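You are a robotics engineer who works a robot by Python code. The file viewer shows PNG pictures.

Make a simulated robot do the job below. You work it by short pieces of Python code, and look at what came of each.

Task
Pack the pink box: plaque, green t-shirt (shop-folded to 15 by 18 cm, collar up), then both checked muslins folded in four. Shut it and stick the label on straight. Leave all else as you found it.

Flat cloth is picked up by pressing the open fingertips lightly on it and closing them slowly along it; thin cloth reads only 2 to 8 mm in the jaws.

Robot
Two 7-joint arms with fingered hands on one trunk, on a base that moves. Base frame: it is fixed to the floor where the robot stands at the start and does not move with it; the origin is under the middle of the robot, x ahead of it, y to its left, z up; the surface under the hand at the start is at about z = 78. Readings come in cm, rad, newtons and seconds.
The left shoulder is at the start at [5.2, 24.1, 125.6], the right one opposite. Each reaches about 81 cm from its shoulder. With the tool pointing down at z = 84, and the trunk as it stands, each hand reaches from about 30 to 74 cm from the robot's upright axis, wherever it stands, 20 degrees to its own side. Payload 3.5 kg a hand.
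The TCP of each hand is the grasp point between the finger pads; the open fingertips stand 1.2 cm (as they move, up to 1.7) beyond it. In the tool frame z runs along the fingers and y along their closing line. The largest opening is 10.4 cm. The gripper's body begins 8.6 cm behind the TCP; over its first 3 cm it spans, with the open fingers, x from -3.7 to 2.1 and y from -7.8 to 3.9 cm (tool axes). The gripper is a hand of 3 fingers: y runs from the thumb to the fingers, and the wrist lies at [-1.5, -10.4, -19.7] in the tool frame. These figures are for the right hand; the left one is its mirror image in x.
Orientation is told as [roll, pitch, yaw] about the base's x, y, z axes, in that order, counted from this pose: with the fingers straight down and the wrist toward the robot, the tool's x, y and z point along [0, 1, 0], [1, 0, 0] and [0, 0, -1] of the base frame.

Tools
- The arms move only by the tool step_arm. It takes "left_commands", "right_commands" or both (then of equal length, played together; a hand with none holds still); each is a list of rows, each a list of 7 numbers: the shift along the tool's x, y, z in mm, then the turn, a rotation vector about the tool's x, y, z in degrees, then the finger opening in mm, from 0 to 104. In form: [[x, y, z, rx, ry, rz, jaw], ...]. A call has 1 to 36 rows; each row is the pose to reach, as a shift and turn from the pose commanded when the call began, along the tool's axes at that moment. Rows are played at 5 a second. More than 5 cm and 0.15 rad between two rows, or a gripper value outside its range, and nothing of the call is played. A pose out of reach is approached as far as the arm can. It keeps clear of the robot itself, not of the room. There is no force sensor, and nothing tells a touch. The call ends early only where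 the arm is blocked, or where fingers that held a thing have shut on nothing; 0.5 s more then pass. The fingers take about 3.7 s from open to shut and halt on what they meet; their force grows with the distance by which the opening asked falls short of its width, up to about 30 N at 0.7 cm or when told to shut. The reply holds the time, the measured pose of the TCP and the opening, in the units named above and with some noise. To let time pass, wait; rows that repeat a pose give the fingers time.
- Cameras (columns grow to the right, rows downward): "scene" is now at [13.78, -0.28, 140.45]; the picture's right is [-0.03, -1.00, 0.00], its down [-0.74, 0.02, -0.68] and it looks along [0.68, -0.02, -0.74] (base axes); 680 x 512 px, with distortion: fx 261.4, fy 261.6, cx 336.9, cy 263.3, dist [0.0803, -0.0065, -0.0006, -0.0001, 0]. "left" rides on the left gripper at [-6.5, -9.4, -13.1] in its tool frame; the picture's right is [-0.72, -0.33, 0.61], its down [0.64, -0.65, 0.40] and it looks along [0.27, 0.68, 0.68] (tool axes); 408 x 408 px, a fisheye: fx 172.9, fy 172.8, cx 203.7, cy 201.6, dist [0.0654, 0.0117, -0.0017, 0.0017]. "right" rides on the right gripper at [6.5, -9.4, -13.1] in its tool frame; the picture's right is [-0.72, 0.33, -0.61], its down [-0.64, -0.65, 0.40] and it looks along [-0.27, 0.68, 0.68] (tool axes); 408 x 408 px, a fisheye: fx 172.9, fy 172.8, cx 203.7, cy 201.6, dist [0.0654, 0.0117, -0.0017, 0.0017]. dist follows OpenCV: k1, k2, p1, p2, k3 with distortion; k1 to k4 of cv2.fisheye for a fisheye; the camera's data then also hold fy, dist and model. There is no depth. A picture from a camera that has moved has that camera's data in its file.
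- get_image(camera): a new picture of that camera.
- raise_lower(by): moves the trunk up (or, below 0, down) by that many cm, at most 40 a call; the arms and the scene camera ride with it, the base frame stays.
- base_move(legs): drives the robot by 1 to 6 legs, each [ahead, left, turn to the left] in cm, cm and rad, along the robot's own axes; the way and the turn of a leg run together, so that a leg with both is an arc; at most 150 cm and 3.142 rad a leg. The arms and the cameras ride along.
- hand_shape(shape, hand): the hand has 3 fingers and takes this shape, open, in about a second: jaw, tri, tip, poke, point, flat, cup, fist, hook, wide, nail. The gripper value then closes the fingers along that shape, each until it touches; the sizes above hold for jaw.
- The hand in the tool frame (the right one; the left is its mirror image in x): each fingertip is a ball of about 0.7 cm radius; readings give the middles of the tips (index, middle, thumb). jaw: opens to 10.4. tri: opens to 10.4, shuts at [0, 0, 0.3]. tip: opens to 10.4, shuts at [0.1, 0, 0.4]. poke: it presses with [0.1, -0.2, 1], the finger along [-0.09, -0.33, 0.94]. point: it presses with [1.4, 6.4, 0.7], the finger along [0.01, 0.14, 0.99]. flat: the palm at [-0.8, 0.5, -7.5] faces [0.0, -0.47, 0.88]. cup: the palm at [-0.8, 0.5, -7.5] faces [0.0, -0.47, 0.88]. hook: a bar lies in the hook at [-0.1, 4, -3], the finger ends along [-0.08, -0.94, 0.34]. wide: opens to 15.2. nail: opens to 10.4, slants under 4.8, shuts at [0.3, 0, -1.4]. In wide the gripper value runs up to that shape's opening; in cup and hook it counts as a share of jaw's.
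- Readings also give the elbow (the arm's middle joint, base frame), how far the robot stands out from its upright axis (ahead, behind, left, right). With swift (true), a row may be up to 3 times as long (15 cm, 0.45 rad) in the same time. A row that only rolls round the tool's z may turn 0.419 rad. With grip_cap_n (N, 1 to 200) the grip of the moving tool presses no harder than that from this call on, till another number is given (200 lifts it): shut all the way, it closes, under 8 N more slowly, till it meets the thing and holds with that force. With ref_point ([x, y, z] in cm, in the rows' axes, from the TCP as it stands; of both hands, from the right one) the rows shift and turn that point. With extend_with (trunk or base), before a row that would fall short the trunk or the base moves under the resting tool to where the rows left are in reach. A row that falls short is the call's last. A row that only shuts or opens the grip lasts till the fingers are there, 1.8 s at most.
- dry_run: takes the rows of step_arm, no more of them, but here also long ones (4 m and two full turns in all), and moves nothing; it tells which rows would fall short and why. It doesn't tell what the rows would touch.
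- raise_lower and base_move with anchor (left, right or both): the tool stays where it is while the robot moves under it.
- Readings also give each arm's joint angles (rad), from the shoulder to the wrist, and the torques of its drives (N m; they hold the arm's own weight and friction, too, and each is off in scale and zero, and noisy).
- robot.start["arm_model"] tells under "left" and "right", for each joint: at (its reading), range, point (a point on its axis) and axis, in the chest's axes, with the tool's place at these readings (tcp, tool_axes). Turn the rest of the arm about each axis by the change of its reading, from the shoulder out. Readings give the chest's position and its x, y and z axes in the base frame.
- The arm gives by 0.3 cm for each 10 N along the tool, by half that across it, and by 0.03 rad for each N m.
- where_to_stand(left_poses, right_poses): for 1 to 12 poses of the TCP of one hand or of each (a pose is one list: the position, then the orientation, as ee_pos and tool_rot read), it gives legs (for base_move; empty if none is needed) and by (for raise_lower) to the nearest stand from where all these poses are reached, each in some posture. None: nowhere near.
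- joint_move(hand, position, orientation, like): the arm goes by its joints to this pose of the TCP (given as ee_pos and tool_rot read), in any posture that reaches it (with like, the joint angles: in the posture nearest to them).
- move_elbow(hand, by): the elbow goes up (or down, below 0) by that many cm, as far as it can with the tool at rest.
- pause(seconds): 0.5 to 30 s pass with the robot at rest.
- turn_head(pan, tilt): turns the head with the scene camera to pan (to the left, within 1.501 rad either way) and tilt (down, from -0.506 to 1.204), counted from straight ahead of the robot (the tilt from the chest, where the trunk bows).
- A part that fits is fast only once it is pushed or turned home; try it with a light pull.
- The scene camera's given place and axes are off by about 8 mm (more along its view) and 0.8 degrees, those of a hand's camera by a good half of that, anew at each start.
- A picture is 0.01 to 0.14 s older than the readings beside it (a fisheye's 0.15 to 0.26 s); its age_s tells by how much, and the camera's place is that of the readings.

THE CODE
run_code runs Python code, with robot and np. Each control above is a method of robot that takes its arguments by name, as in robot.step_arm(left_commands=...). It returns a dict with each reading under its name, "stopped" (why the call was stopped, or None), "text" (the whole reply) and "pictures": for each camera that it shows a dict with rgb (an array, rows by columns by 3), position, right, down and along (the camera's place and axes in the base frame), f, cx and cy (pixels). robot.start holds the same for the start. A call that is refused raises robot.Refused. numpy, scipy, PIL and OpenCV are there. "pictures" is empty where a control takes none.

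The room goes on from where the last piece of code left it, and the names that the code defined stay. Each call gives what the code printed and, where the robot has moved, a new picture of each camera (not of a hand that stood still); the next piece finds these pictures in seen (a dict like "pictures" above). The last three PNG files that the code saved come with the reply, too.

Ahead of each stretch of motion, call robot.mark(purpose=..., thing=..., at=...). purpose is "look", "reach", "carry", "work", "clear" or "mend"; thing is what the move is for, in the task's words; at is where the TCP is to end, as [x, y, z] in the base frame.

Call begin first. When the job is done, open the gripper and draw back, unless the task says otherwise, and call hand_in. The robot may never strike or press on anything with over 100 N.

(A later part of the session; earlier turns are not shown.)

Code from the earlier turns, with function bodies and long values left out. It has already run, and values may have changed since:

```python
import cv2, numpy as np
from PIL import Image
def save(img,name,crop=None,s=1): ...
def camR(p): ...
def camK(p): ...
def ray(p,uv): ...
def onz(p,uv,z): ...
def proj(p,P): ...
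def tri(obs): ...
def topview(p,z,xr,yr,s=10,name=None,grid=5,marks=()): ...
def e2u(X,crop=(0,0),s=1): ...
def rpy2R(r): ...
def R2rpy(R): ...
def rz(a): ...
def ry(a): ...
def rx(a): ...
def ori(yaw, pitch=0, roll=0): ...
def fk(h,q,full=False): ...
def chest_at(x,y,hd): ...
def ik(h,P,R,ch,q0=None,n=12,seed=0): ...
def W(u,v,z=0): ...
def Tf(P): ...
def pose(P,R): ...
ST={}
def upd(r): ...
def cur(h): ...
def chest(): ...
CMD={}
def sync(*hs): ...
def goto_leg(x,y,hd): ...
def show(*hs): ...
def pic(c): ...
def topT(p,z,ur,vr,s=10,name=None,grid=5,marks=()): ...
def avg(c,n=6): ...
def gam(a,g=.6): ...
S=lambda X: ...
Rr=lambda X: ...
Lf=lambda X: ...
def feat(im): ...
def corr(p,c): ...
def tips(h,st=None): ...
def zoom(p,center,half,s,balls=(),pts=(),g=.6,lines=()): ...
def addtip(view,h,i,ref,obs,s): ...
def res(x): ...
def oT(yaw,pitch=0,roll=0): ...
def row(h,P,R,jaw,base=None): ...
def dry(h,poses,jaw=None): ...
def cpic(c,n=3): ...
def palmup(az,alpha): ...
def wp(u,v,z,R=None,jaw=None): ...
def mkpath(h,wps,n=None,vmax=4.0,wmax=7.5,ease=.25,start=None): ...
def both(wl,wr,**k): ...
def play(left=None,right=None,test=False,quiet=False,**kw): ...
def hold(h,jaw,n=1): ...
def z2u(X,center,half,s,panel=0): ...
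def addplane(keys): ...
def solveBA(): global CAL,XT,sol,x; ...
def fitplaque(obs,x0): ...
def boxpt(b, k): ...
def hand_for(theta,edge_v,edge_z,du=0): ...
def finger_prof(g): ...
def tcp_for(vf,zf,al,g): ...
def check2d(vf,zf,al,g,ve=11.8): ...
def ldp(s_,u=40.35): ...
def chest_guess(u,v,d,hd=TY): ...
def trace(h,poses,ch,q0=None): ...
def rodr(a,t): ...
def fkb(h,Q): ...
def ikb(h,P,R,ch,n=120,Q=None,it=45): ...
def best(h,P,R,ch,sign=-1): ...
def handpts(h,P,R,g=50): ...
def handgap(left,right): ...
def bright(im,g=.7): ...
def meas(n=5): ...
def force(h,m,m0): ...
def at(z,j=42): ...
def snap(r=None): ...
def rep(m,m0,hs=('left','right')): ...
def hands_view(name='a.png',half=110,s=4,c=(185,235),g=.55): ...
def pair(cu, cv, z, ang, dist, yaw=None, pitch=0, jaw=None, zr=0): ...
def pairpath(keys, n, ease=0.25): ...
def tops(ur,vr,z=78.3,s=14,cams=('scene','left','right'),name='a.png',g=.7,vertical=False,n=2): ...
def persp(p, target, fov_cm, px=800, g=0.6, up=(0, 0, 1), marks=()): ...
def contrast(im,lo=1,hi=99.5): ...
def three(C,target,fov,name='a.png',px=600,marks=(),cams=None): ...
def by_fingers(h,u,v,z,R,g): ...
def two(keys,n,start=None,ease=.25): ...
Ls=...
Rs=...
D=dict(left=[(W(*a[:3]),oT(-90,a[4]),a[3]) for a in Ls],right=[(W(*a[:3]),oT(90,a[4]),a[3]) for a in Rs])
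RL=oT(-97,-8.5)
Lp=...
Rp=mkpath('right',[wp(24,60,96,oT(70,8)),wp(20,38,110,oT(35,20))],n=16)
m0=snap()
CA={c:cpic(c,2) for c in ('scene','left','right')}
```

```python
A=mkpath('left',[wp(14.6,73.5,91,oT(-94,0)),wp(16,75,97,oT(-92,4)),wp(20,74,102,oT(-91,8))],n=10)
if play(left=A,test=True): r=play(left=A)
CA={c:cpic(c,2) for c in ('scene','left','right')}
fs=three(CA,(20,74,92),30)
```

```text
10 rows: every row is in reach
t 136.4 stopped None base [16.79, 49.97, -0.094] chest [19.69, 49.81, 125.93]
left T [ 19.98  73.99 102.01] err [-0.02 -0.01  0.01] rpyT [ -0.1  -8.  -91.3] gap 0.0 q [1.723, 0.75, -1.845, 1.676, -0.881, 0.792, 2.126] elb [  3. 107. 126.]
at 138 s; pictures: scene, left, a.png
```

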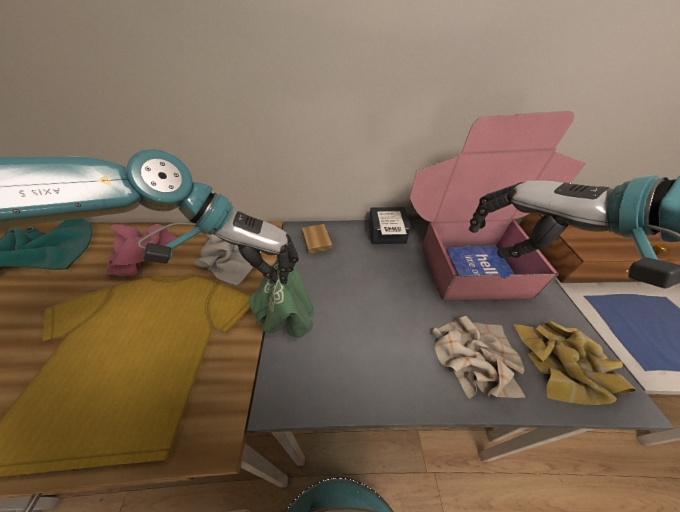

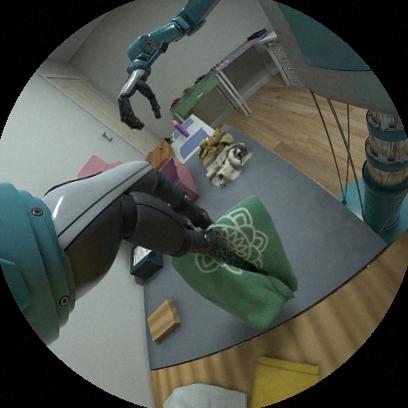

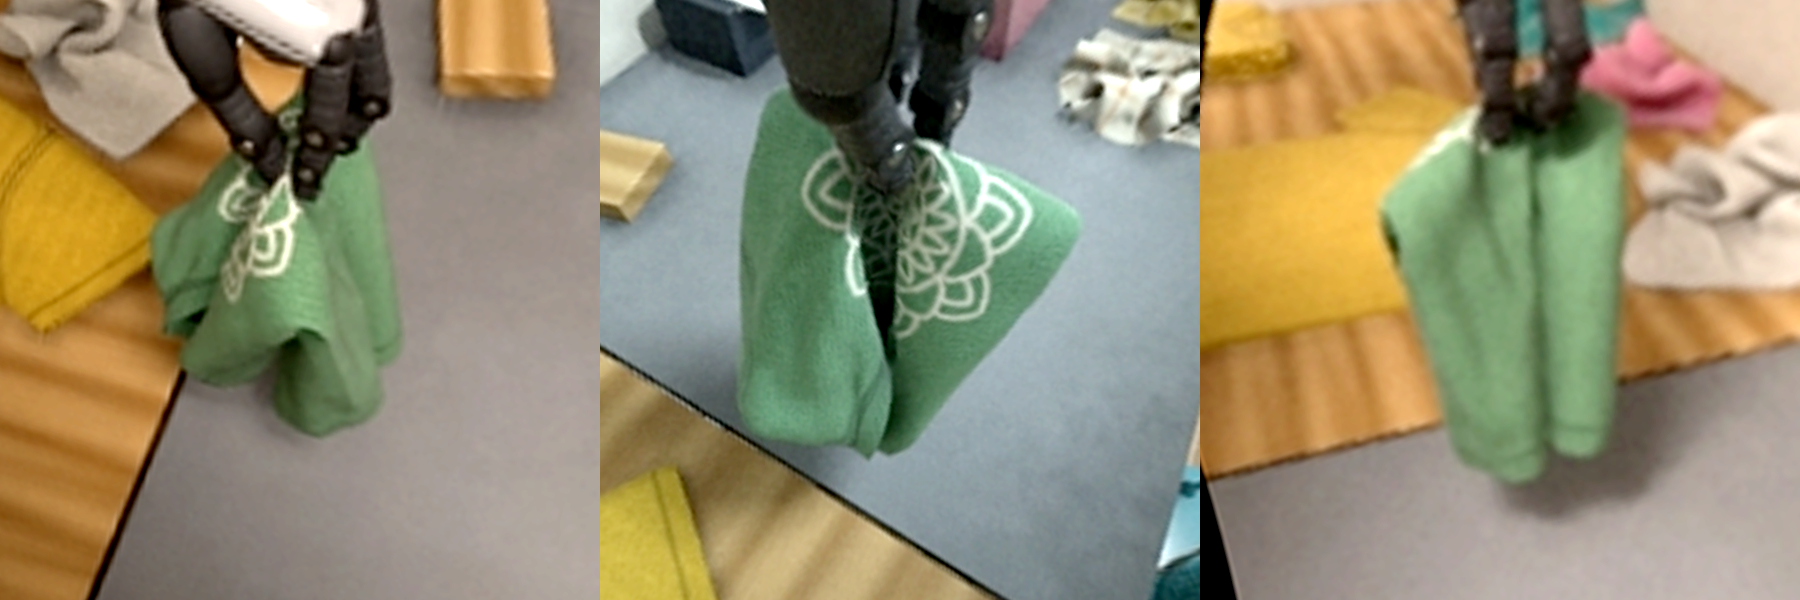

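```python
robot.mark(purpose='mend',thing='green t-shirt',at=list(W(20,50,82)))
A=mkpath('left',[wp(20,72,97,oT(-90,12)),wp(20,66,91,oT(-90,18)),wp(20,59,85.5,oT(-90,22)),wp(20,53,82.3,oT(-90,24)),wp(20,50,81.6,oT(-90,24))],n=16)
if play(left=A,test=True): r=play(left=A)
CA={c:cpic(c,2) for c in ('scene','left','right')}
fs=three(CA,(20,57,80),28)
```

```text
16 rows: every row is in reach
t 141.3 stopped None base [16.79, 49.97, -0.094] chest [19.68, 49.79, 125.93]
left T [19.96 49.97 81.61] err [-0.04 -0.03  0.01] rpyT [  0.1 -24.  -90. ] gap 0.0 q [1.037, -0.023, -1.566, 0.738, -0.738, 0.625, 1.517] elb [  3.  85. 108.]
at 142 s; pictures: scene, left, a.png
```

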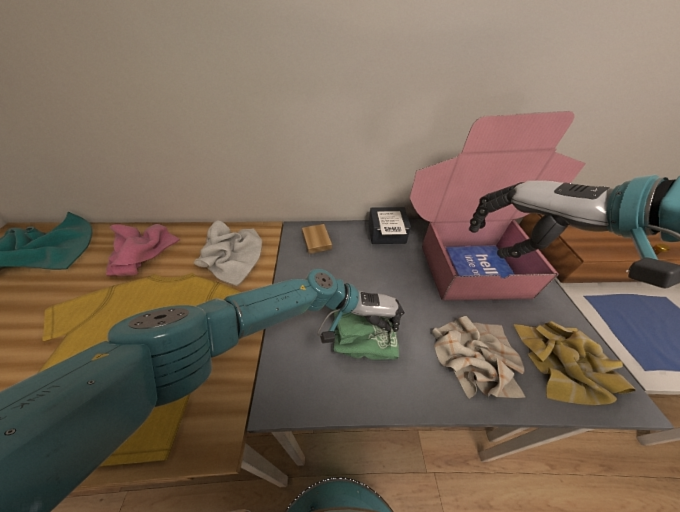

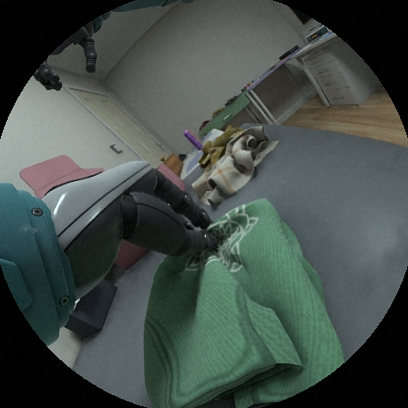

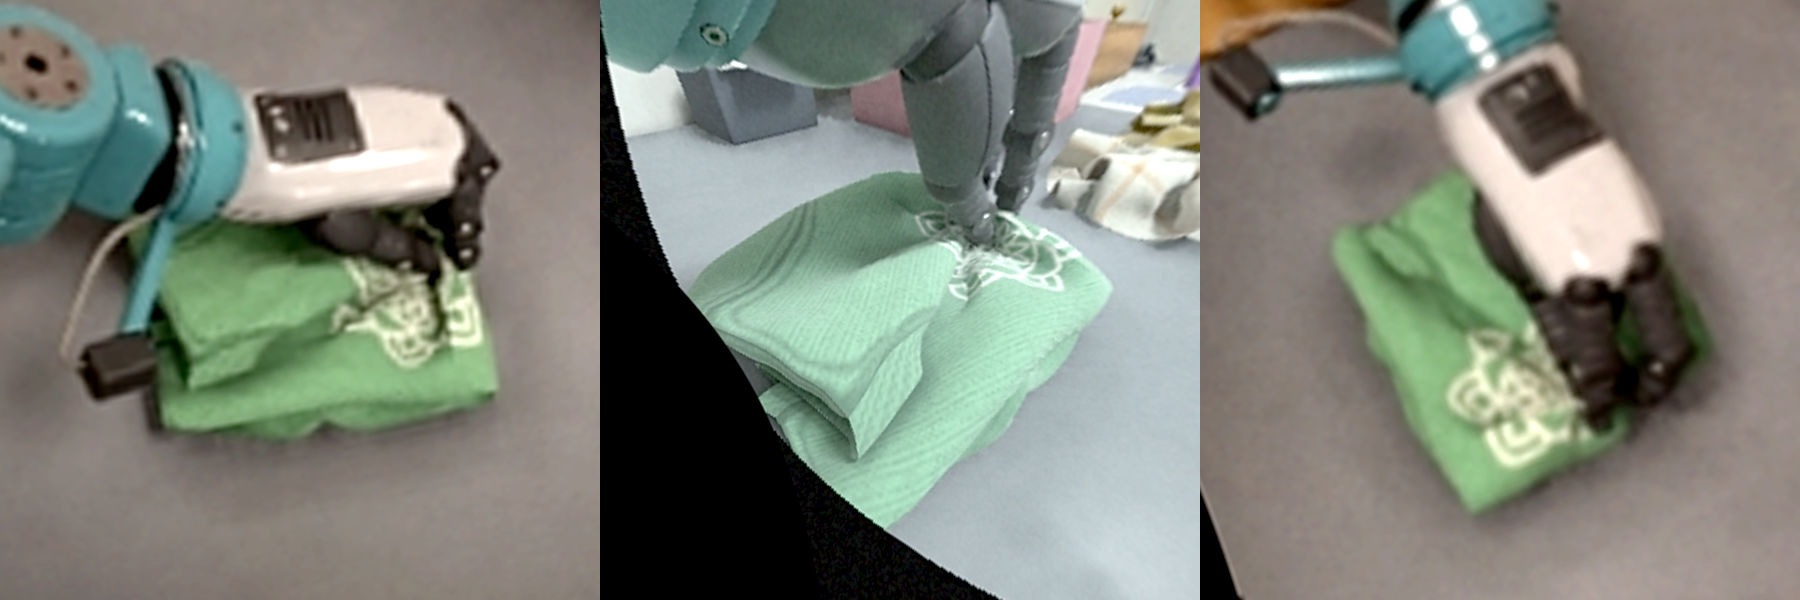

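```python
Ls=[(20,50,81.7,14,22),(20,50,82,27,18),(20,50.2,82.8,36,12),(19.8,51,84.6,38,8),(19,54,87.5,38,4),(17.5,58,90,38,2),(16,62,91.5,38,0),(15.5,63.5,92,38,0)]
A=[(W(*a[:3]),oT(-90,a[4]),a[3]) for a in Ls]
if play(left=A,test=True): r=play(left=A)
CA={c:cpic(c,3) for c in ('scene','left','right')}
fs=three(CA,(20,57,80),26)
Image.fromarray(np.hstack([contrast(gam(topT(CA[c],80,(6,34),(42,72),20))) for c in CA])).save('b.png')
```

```text
8 rows: every row is in reach
t 144.5 stopped None base [16.79, 49.97, -0.094] chest [19.67, 49.79, 126.0]
left T [15.5  63.47 92.  ] err [ 0.   -0.03  0.  ] rpyT [  0.2   0.  -89.9] gap 3.89 q [1.721, 0.349, -2.131, 1.684, -1.215, 0.421, 2.615] elb [  8.  96. 126.]
at 145 s; pictures: scene, left, a.png, b.png
```

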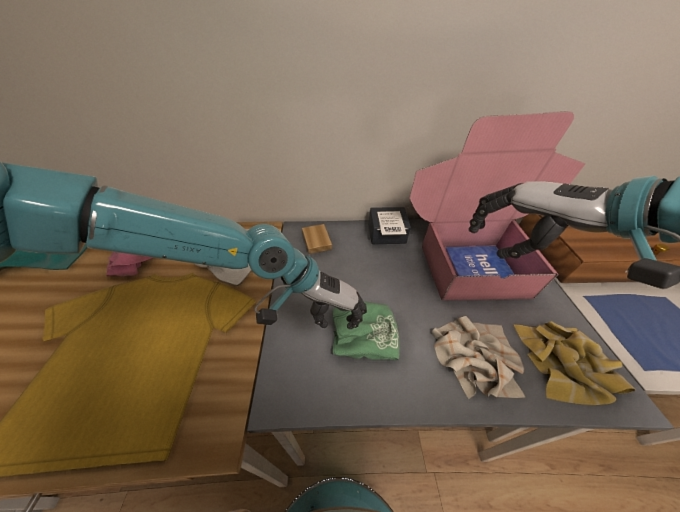

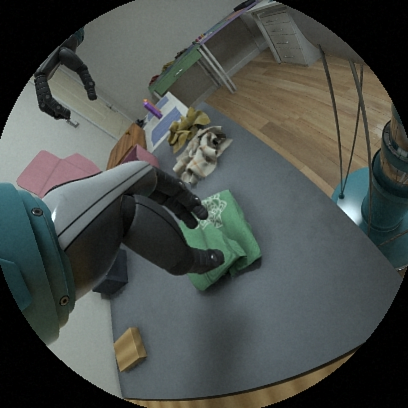

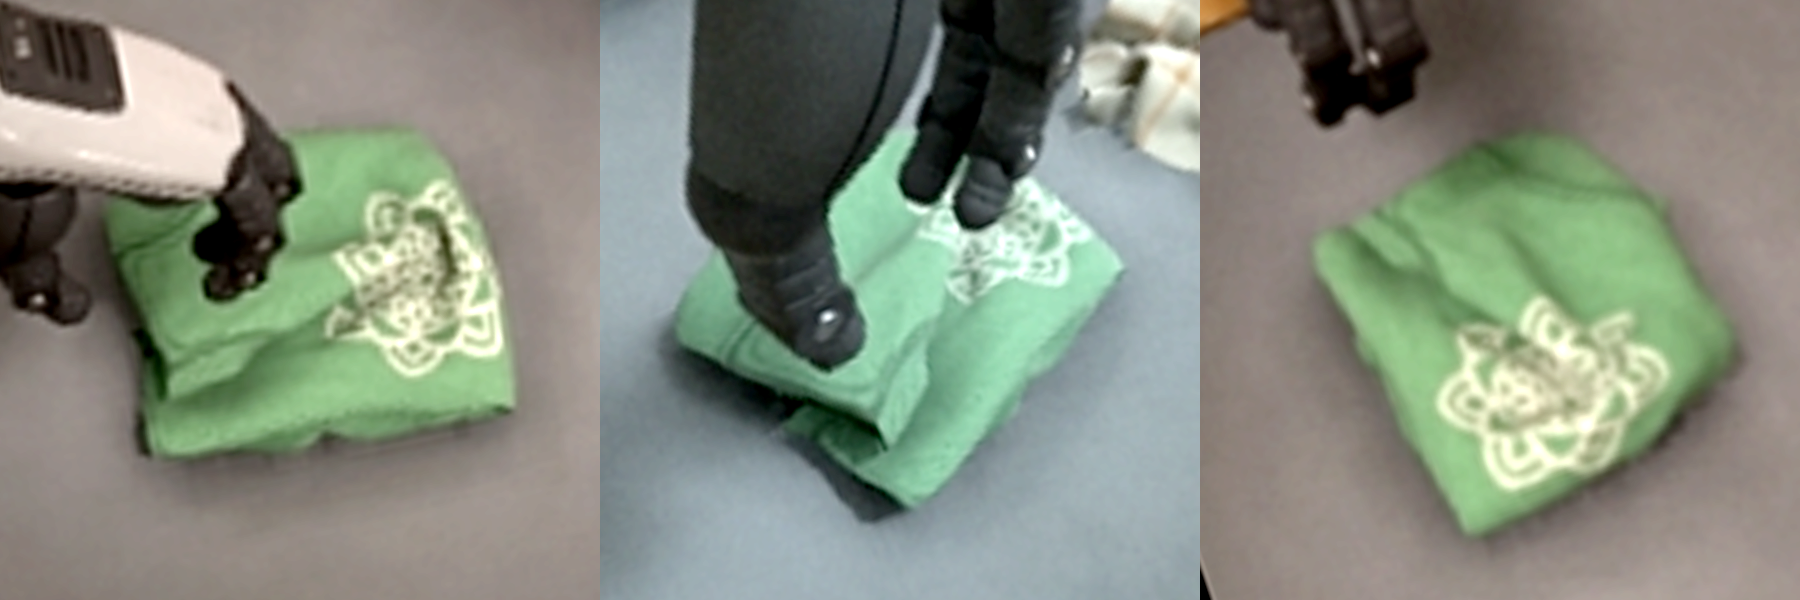

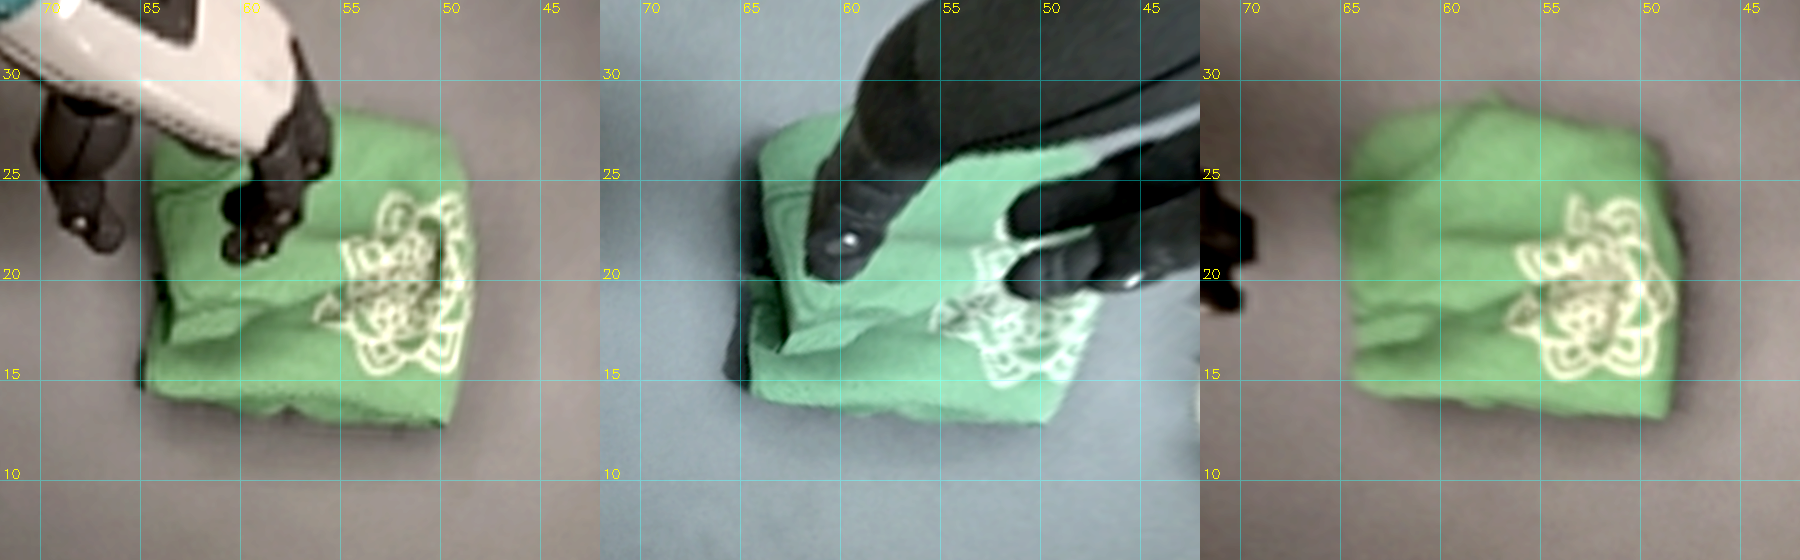

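```python
robot.mark(purpose='mend',thing='green t-shirt',at=list(W(15,63,81)))
D=both([wp(12.5,64,86,oT(-75,32))],[wp(24,52,92,oT(75,5))])
print(handgap(**D))
if play(**D,test=True): r=play(**D)
CA={c:cpic(c,4) for c in ('scene','left','right')}
fs=three(CA,(20,59,80),22)
Image.fromarray(contrast(persp(CA['left'],(20,63,79.5),18,1100)[0])).save('b.png')
```

```text
[20.5 18.9 17.  14.9 13.  11.6 10.9 10.7]
8 rows: every row is in reach
t 146.7 stopped None base [16.78, 49.97, -0.094] chest [19.67, 49.79, 126.01]
left T [12.5  64.   85.99] err [ 0.   -0.   -0.01] rpyT [  0.  -32.1 -74.9] gap 3.89 q [0.777, 0.696, -1.412, 1.744, -1.182, 0.204, 1.944] elb [ -5. 106. 107.]
right T [24.02 52.05 92.02] err [0.02 0.05 0.02] rpyT [ 0.  -5.1 75.2] gap 4.04 q [1.168, 0.712, -1.33, 1.513, 1.682, -0.86, -0.742] elb [  1.  23. 115.]
at 147 s; pictures: scene, right, left, a.png, b.png
```

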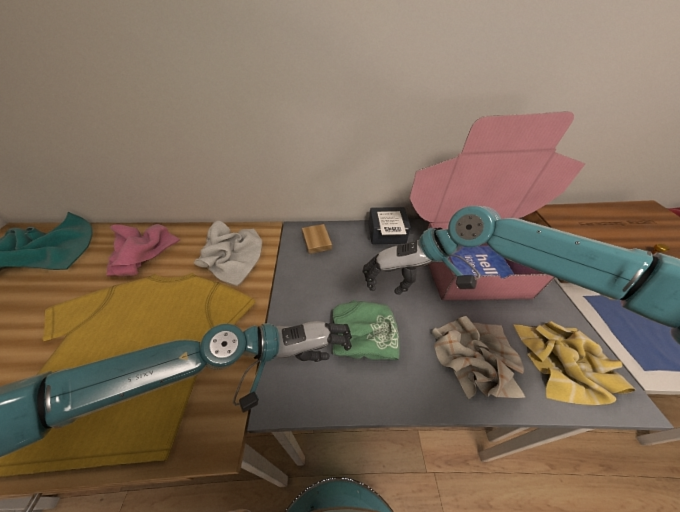

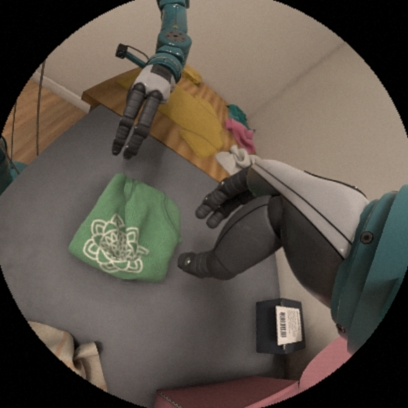

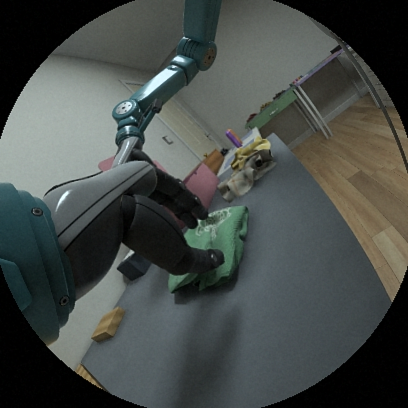

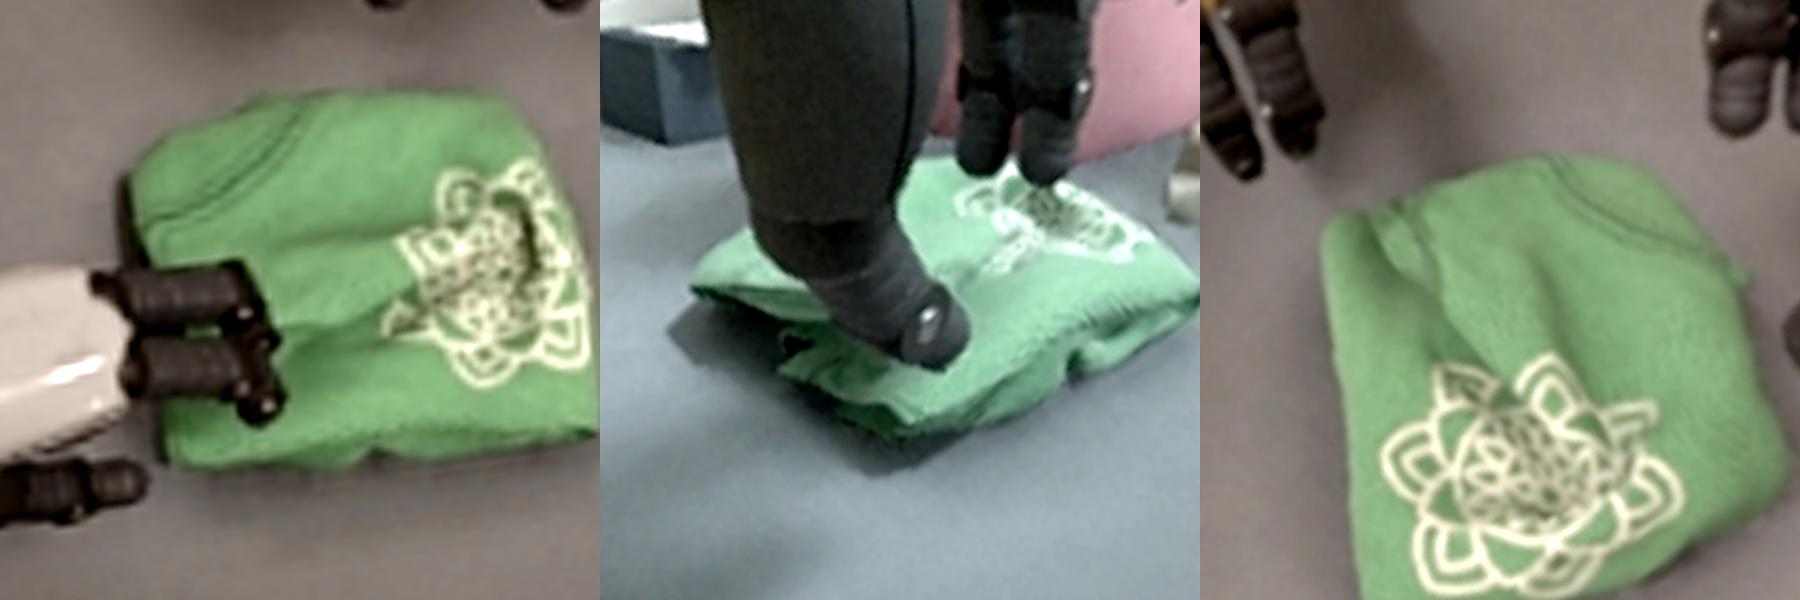

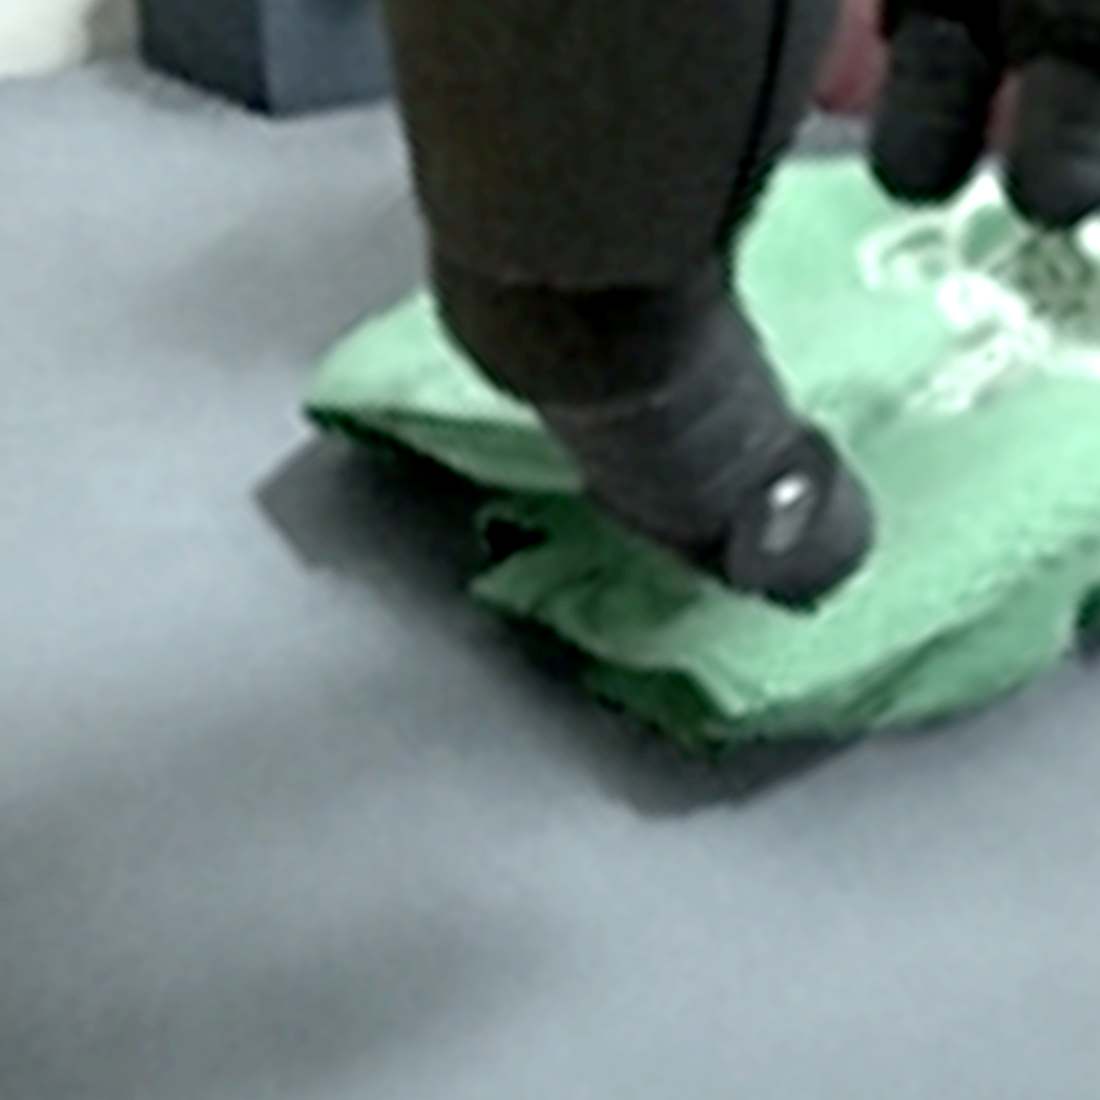

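```python
RL=oT(-90,0); RR=oT(90,0)
D=both([wp(15.4,61.6,85,RL,36)],[wp(24.4,61,86.5,RR,36)],n=6)
print(handgap(**D))
r=play(**D,quiet=True)
CA={c:cpic(c,1) for c in ('scene','left','right')}
mk=np.vstack([Tf(tips('left')),Tf(tips('right'))])
Image.fromarray(np.hstack([contrast(gam(topT(CA[c],81,(8,32),(50,70),30,grid=2,marks=mk))) for c in CA])).save('a.png')
```

```text
[9.9 8.  6.3 5.1 4.4 3.8]
at 148 s; pictures: scene, right, left, a.png
```

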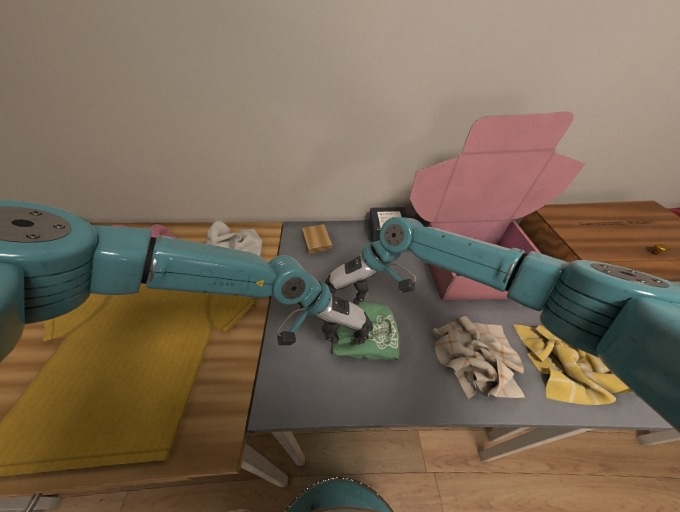

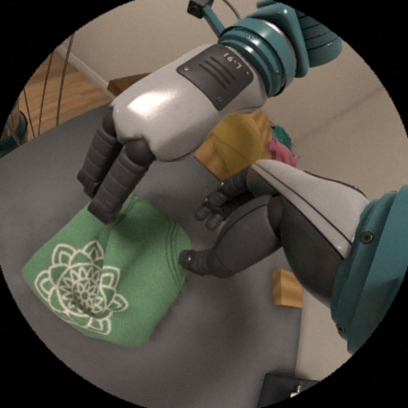

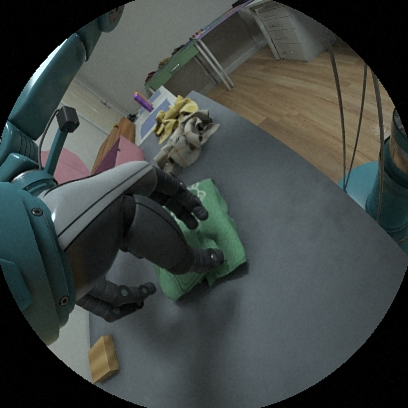

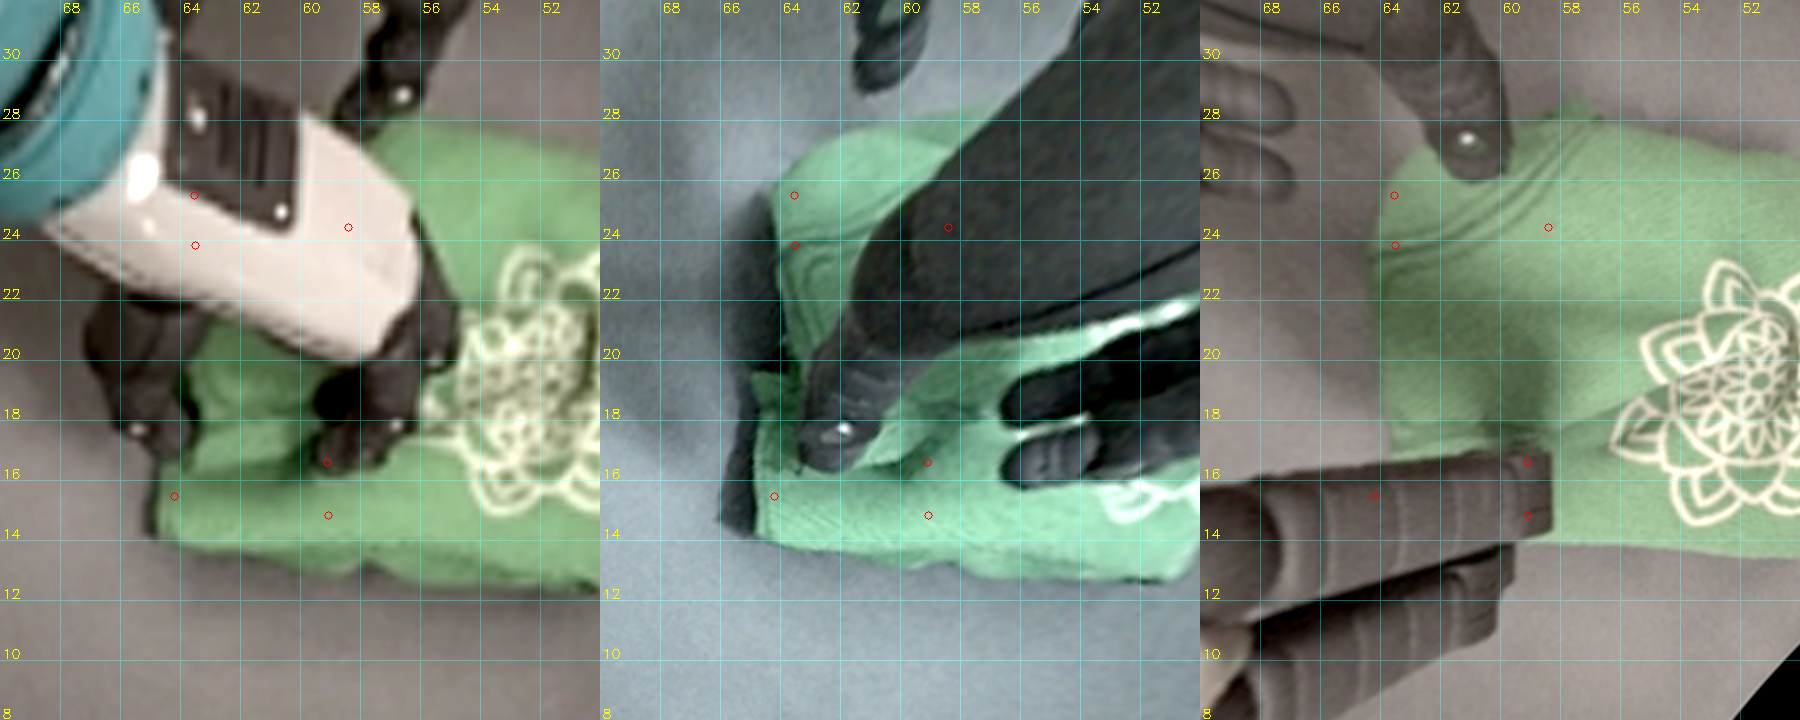

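```python
def press(poses,jaws,z0,fmin=3.5,zmin=79.0,step=.3,n=4):
    # poses: {hand:(u,v,R)}; go to z0, then step each hand down until it is held back
    D={h:mkpath(h,[wp(u,v,z0[h] if isinstance(z0,dict) else z0,R,jaws[h])],n=n) for h,(u,v,R) in poses.items()}
    play(**D,quiet=True); z={h:Tf(CMD[h][0])[2] for h in poses}; done=set()
    for k in range(8):
        for h in poses:
            e=Tf(cur(h)[0])[2]-z[h]; print(h,'z',round(z[h],2),'lag',round(e,2),end='; ')
            if e>.03*fmin+.04 or z[h]<=zmin+.01: done.add(h)
        print()
        todo=[h for h in poses if h not in done]
        if not todo: break
        for h in todo: z[h]=max(zmin,z[h]-step)
        play(**{h:[(W(poses[h][0],poses[h][1],z[h]),poses[h][2],jaws[h])] for h in todo},quiet=True)
sync()
press({'left':(15.2,61.4,oT(-90,1)),'right':(23.9,60.9,oT(90,-1))},{'left':36,'right':36},79.75,n=6)
```

```text
left z 79.75 lag 0.1; right z 79.75 lag 0.16; 
left z 79.45 lag 0.3; right z 79.75 lag 0.18;
at 151 s; pictures: scene, right, left
```

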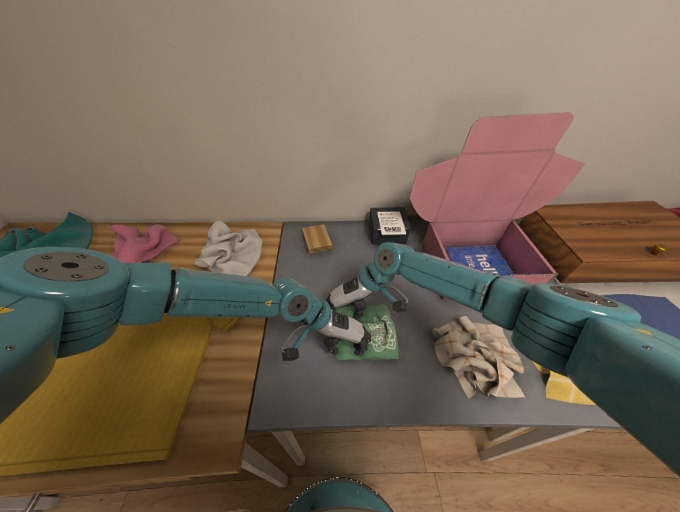

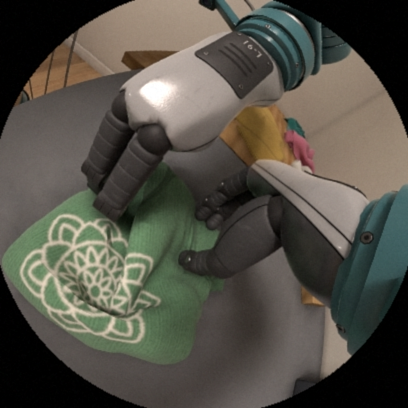

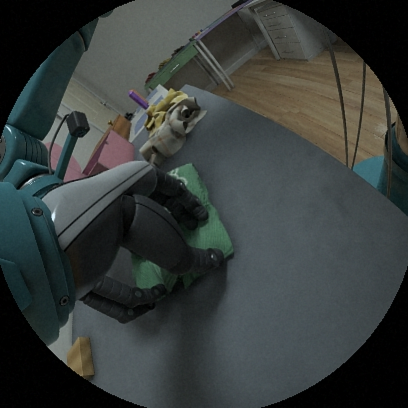

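```python
play(left=[(W(15.2,61.4,79.35),oT(-90,4),36)],right=[(W(23.9,60.9,79.5),oT(90,-4.5),36)],quiet=True)
play(left=hold('left',0),right=hold('right',0),quiet=True); print(ST['left_fingertips'],ST['right_fingertips'],ST['left_finger_gap'],ST['right_finger_gap'])
D=both([wp(15,61.4,81.5,oT(-90,2)),wp(13.6,62,85,oT(-90)),wp(13.2,63,87,oT(-90))],[wp(24.3,61,81.7,oT(90,-2)),wp(26.8,61.3,85,oT(90)),wp(27.8,62,87,oT(90))],n=8)
if play(**D,test=True): r=play(**D)
CA={c:cpic(c,2) for c in ('scene','left','right')}
fs=three(CA,(20,58,82),28)
```

```text
[[-0.9, 0.76, 0.48], [0.99, 0.88, 0.42], [0.08, -0.89, 0.35]] [[0.6, 0.29, 0.36], [-1.08, 0.28, 0.43], [-0.11, -1.07, 0.35]] 0.14 0.0
8 rows: every row is in reach
t 156.5 stopped None base [16.79, 49.97, -0.094] chest [19.66, 49.79, 126.02]
left T [13.21 62.97 86.96] err [ 0.01 -0.03 -0.04] rpyT [  0.1   0.  -89.9] gap 0.12 q [1.604, 0.319, -2.162, 1.672, -1.428, 0.344, 2.758] elb [  8.  96. 123.]
right T [27.86 61.97 87.02] err [ 0.06 -0.03  0.02] rpyT [-0.1  0.1 90.2] gap 0.0 q [1.21, 0.188, -1.351, 0.848, 1.745, -1.037, -1.148] elb [  6.  37. 113.]
at 157 s; pictures: scene, right, left, a.png
```

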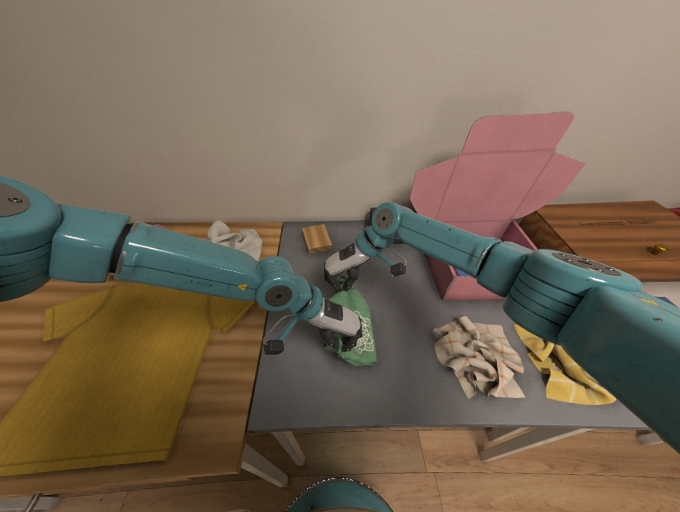

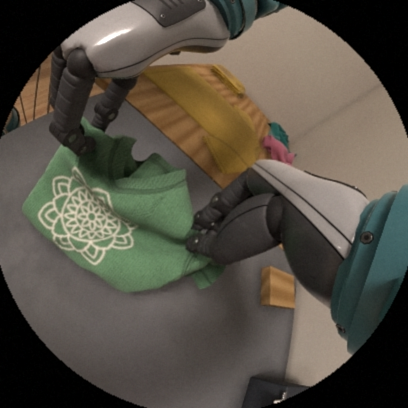

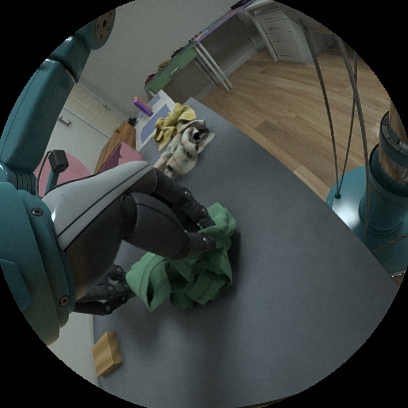

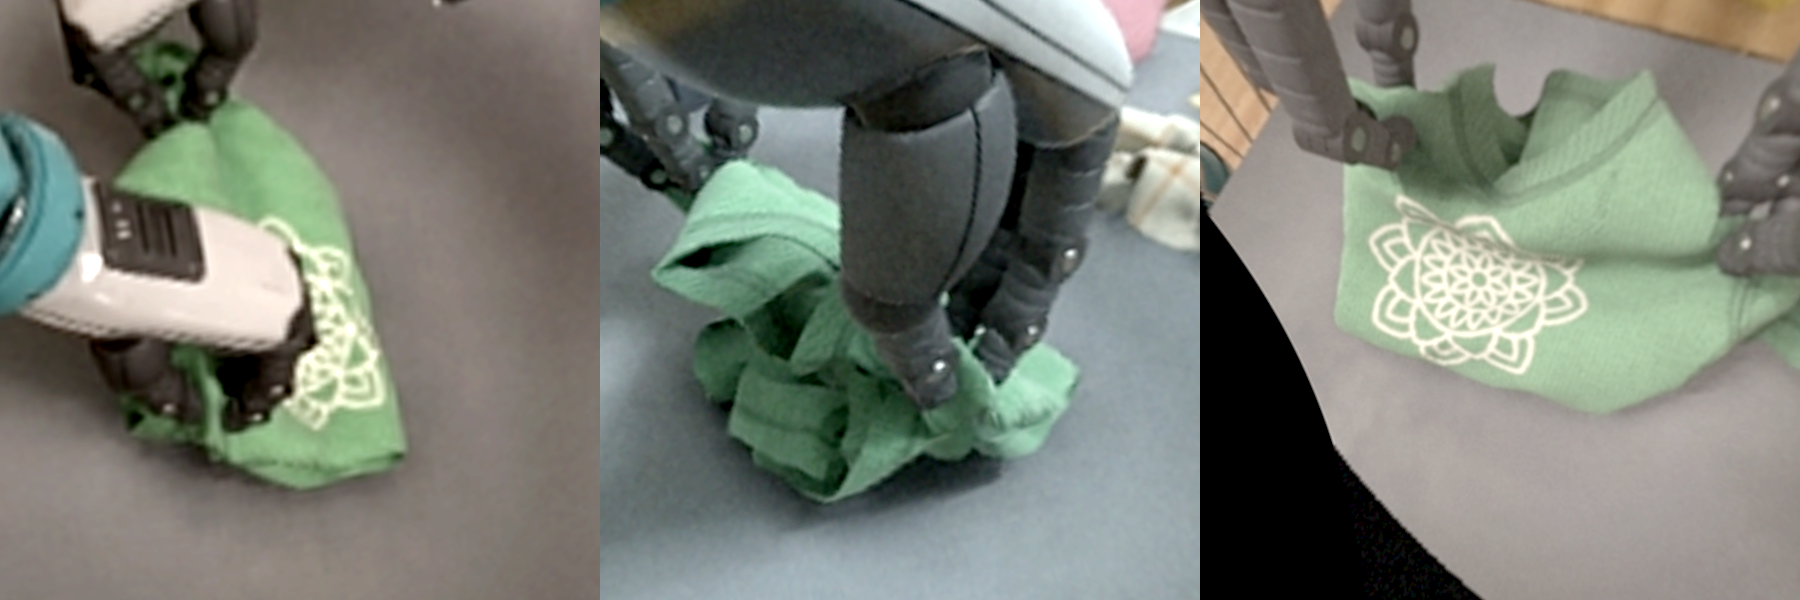

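```python
D=both([wp(13.2,64,97,oT(-90)),wp(13.5,70,109,oT(-90)),wp(14,76,114,oT(-90))],[wp(28,63,97,oT(90)),wp(28.4,69.5,109,oT(88)),wp(29,76,114,oT(85))],n=14)
print(handgap(**D))
if play(**D,test=True): r=play(**D)
CA={c:cpic(c,1) for c in ('scene','left','right')}
fs=three(CA,(21,76,98),44)
```

```text
[7.7 7.7 7.7 7.8 7.8 7.7 7.6 7.4 7.2 7.  6.7 6.5 6.4 6.4]
14 rows: every row is in reach
t 160.5 stopped None base [16.79, 49.97, -0.094] chest [19.68, 49.79, 125.97]
left T [ 13.98  75.98 113.94] err [-0.02 -0.02 -0.06] rpyT [  0.   -0.1 -89.9] gap 0.12 q [2.075, 0.859, -1.827, 1.953, -0.937, 0.981, 2.515] elb [ -1. 109. 134.]
right T [ 28.93  76.15 113.96] err [-0.07  0.15 -0.04] rpyT [ 0.   0.2 85.3] gap 0.0 q [1.772, -0.195, -1.429, 0.564, 1.963, -1.251, -0.768] elb [  8.  49. 129.]
at 162 s; pictures: scene, right, left, a.png
```

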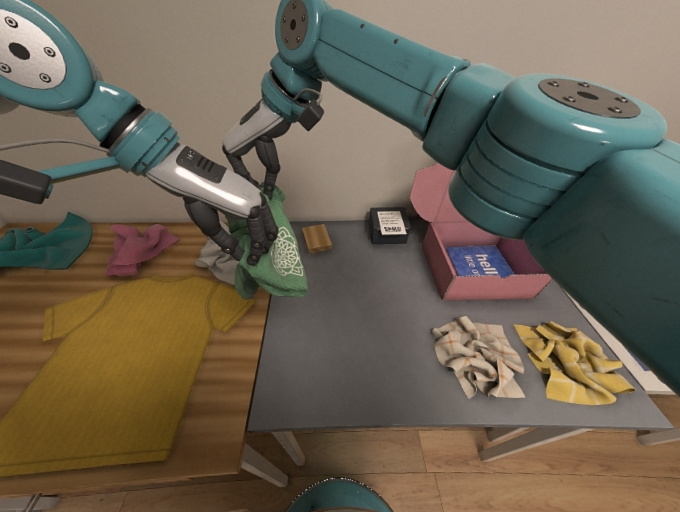

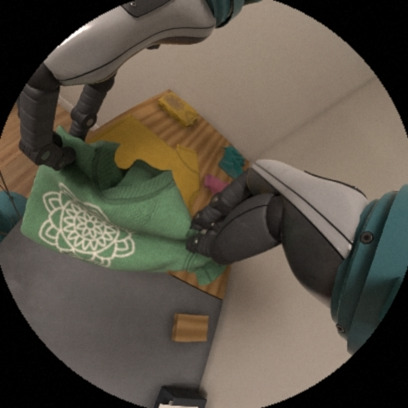

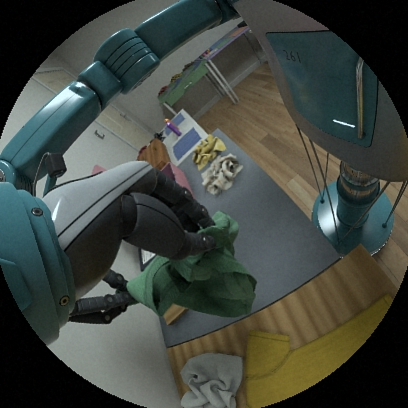

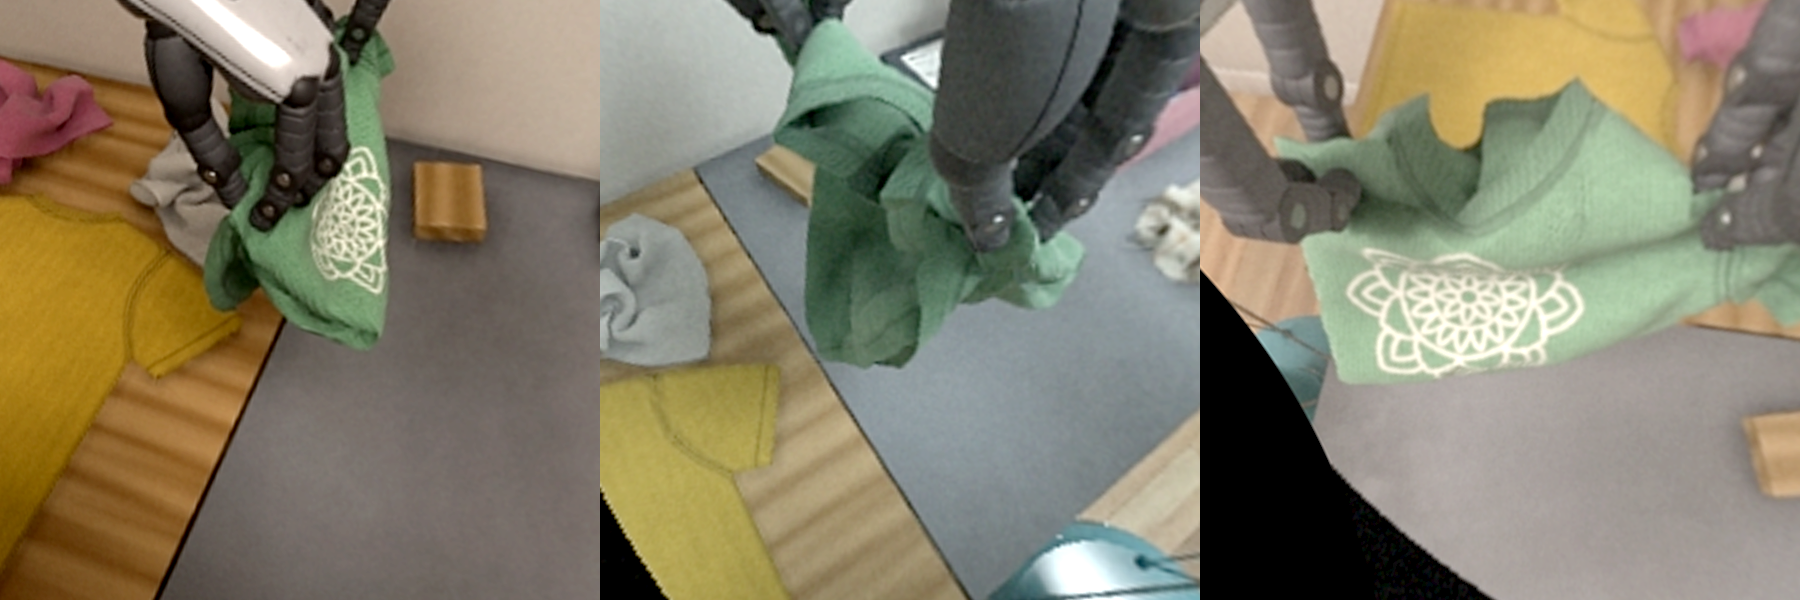

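```python
play(left=hold('left',45),quiet=True)
D=both([wp(12,84,116,oT(-75,5)),wp(16,82,108,oT(-60,25),50)],[wp(28,68,116,oT(55)),wp(26,56,117,oT(0,8))],n=16)
print(handgap(**D))
if play(**D,test=True): r=play(**D)
```

```text
[ 6.5  7.1  8.1  9.9 12.1 14.2 15.3 15.8 16.3 16.9 17.5 18.3 18.9 19.3 19.5 19.6]
16 rows: every row is in reach
t 167.2 stopped None base [16.79, 49.97, -0.094] chest [19.66, 49.8, 126.02]
left T [ 16.    81.99 107.99] err [-0.   -0.01 -0.01] rpyT [  0.1 -25.  -60.2] gap 4.98 q [1.862, 1.344, -1.96, 2.21, -1.175, 0.353, 2.606] elb [-11. 117. 127.]
right T [ 26.01  56.1  117.04] err [0.01 0.1  0.04] rpyT [-0.4 -7.9  0.4] gap 0.0 q [2.15, 0.49, -1.836, 1.911, 1.18, -1.288, 1.497] elb [  4.  28. 138.]
at 168 s; pictures: scene, right, left
```

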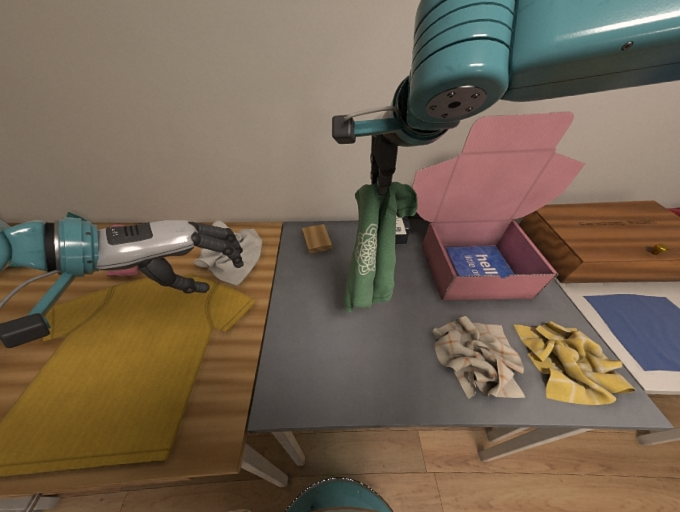

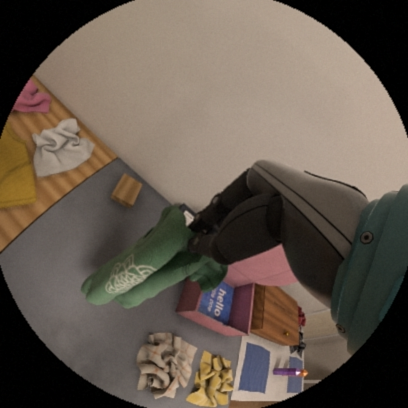

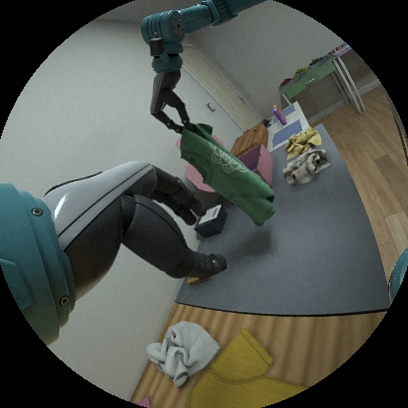

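```python
CA={c:cpic(c,4) for c in ('scene','left','right')}
fs=three(CA,(26,57,101),44,px=640)
o=[persp(CA[c],(27,58,108),22,640) for c in CA]; fs2=[b for a,b in o]
Image.fromarray(np.hstack([contrast(a) for a,b in o])).save('b.png')
```

```text
at 170 s; pictures: a.png, b.png
```

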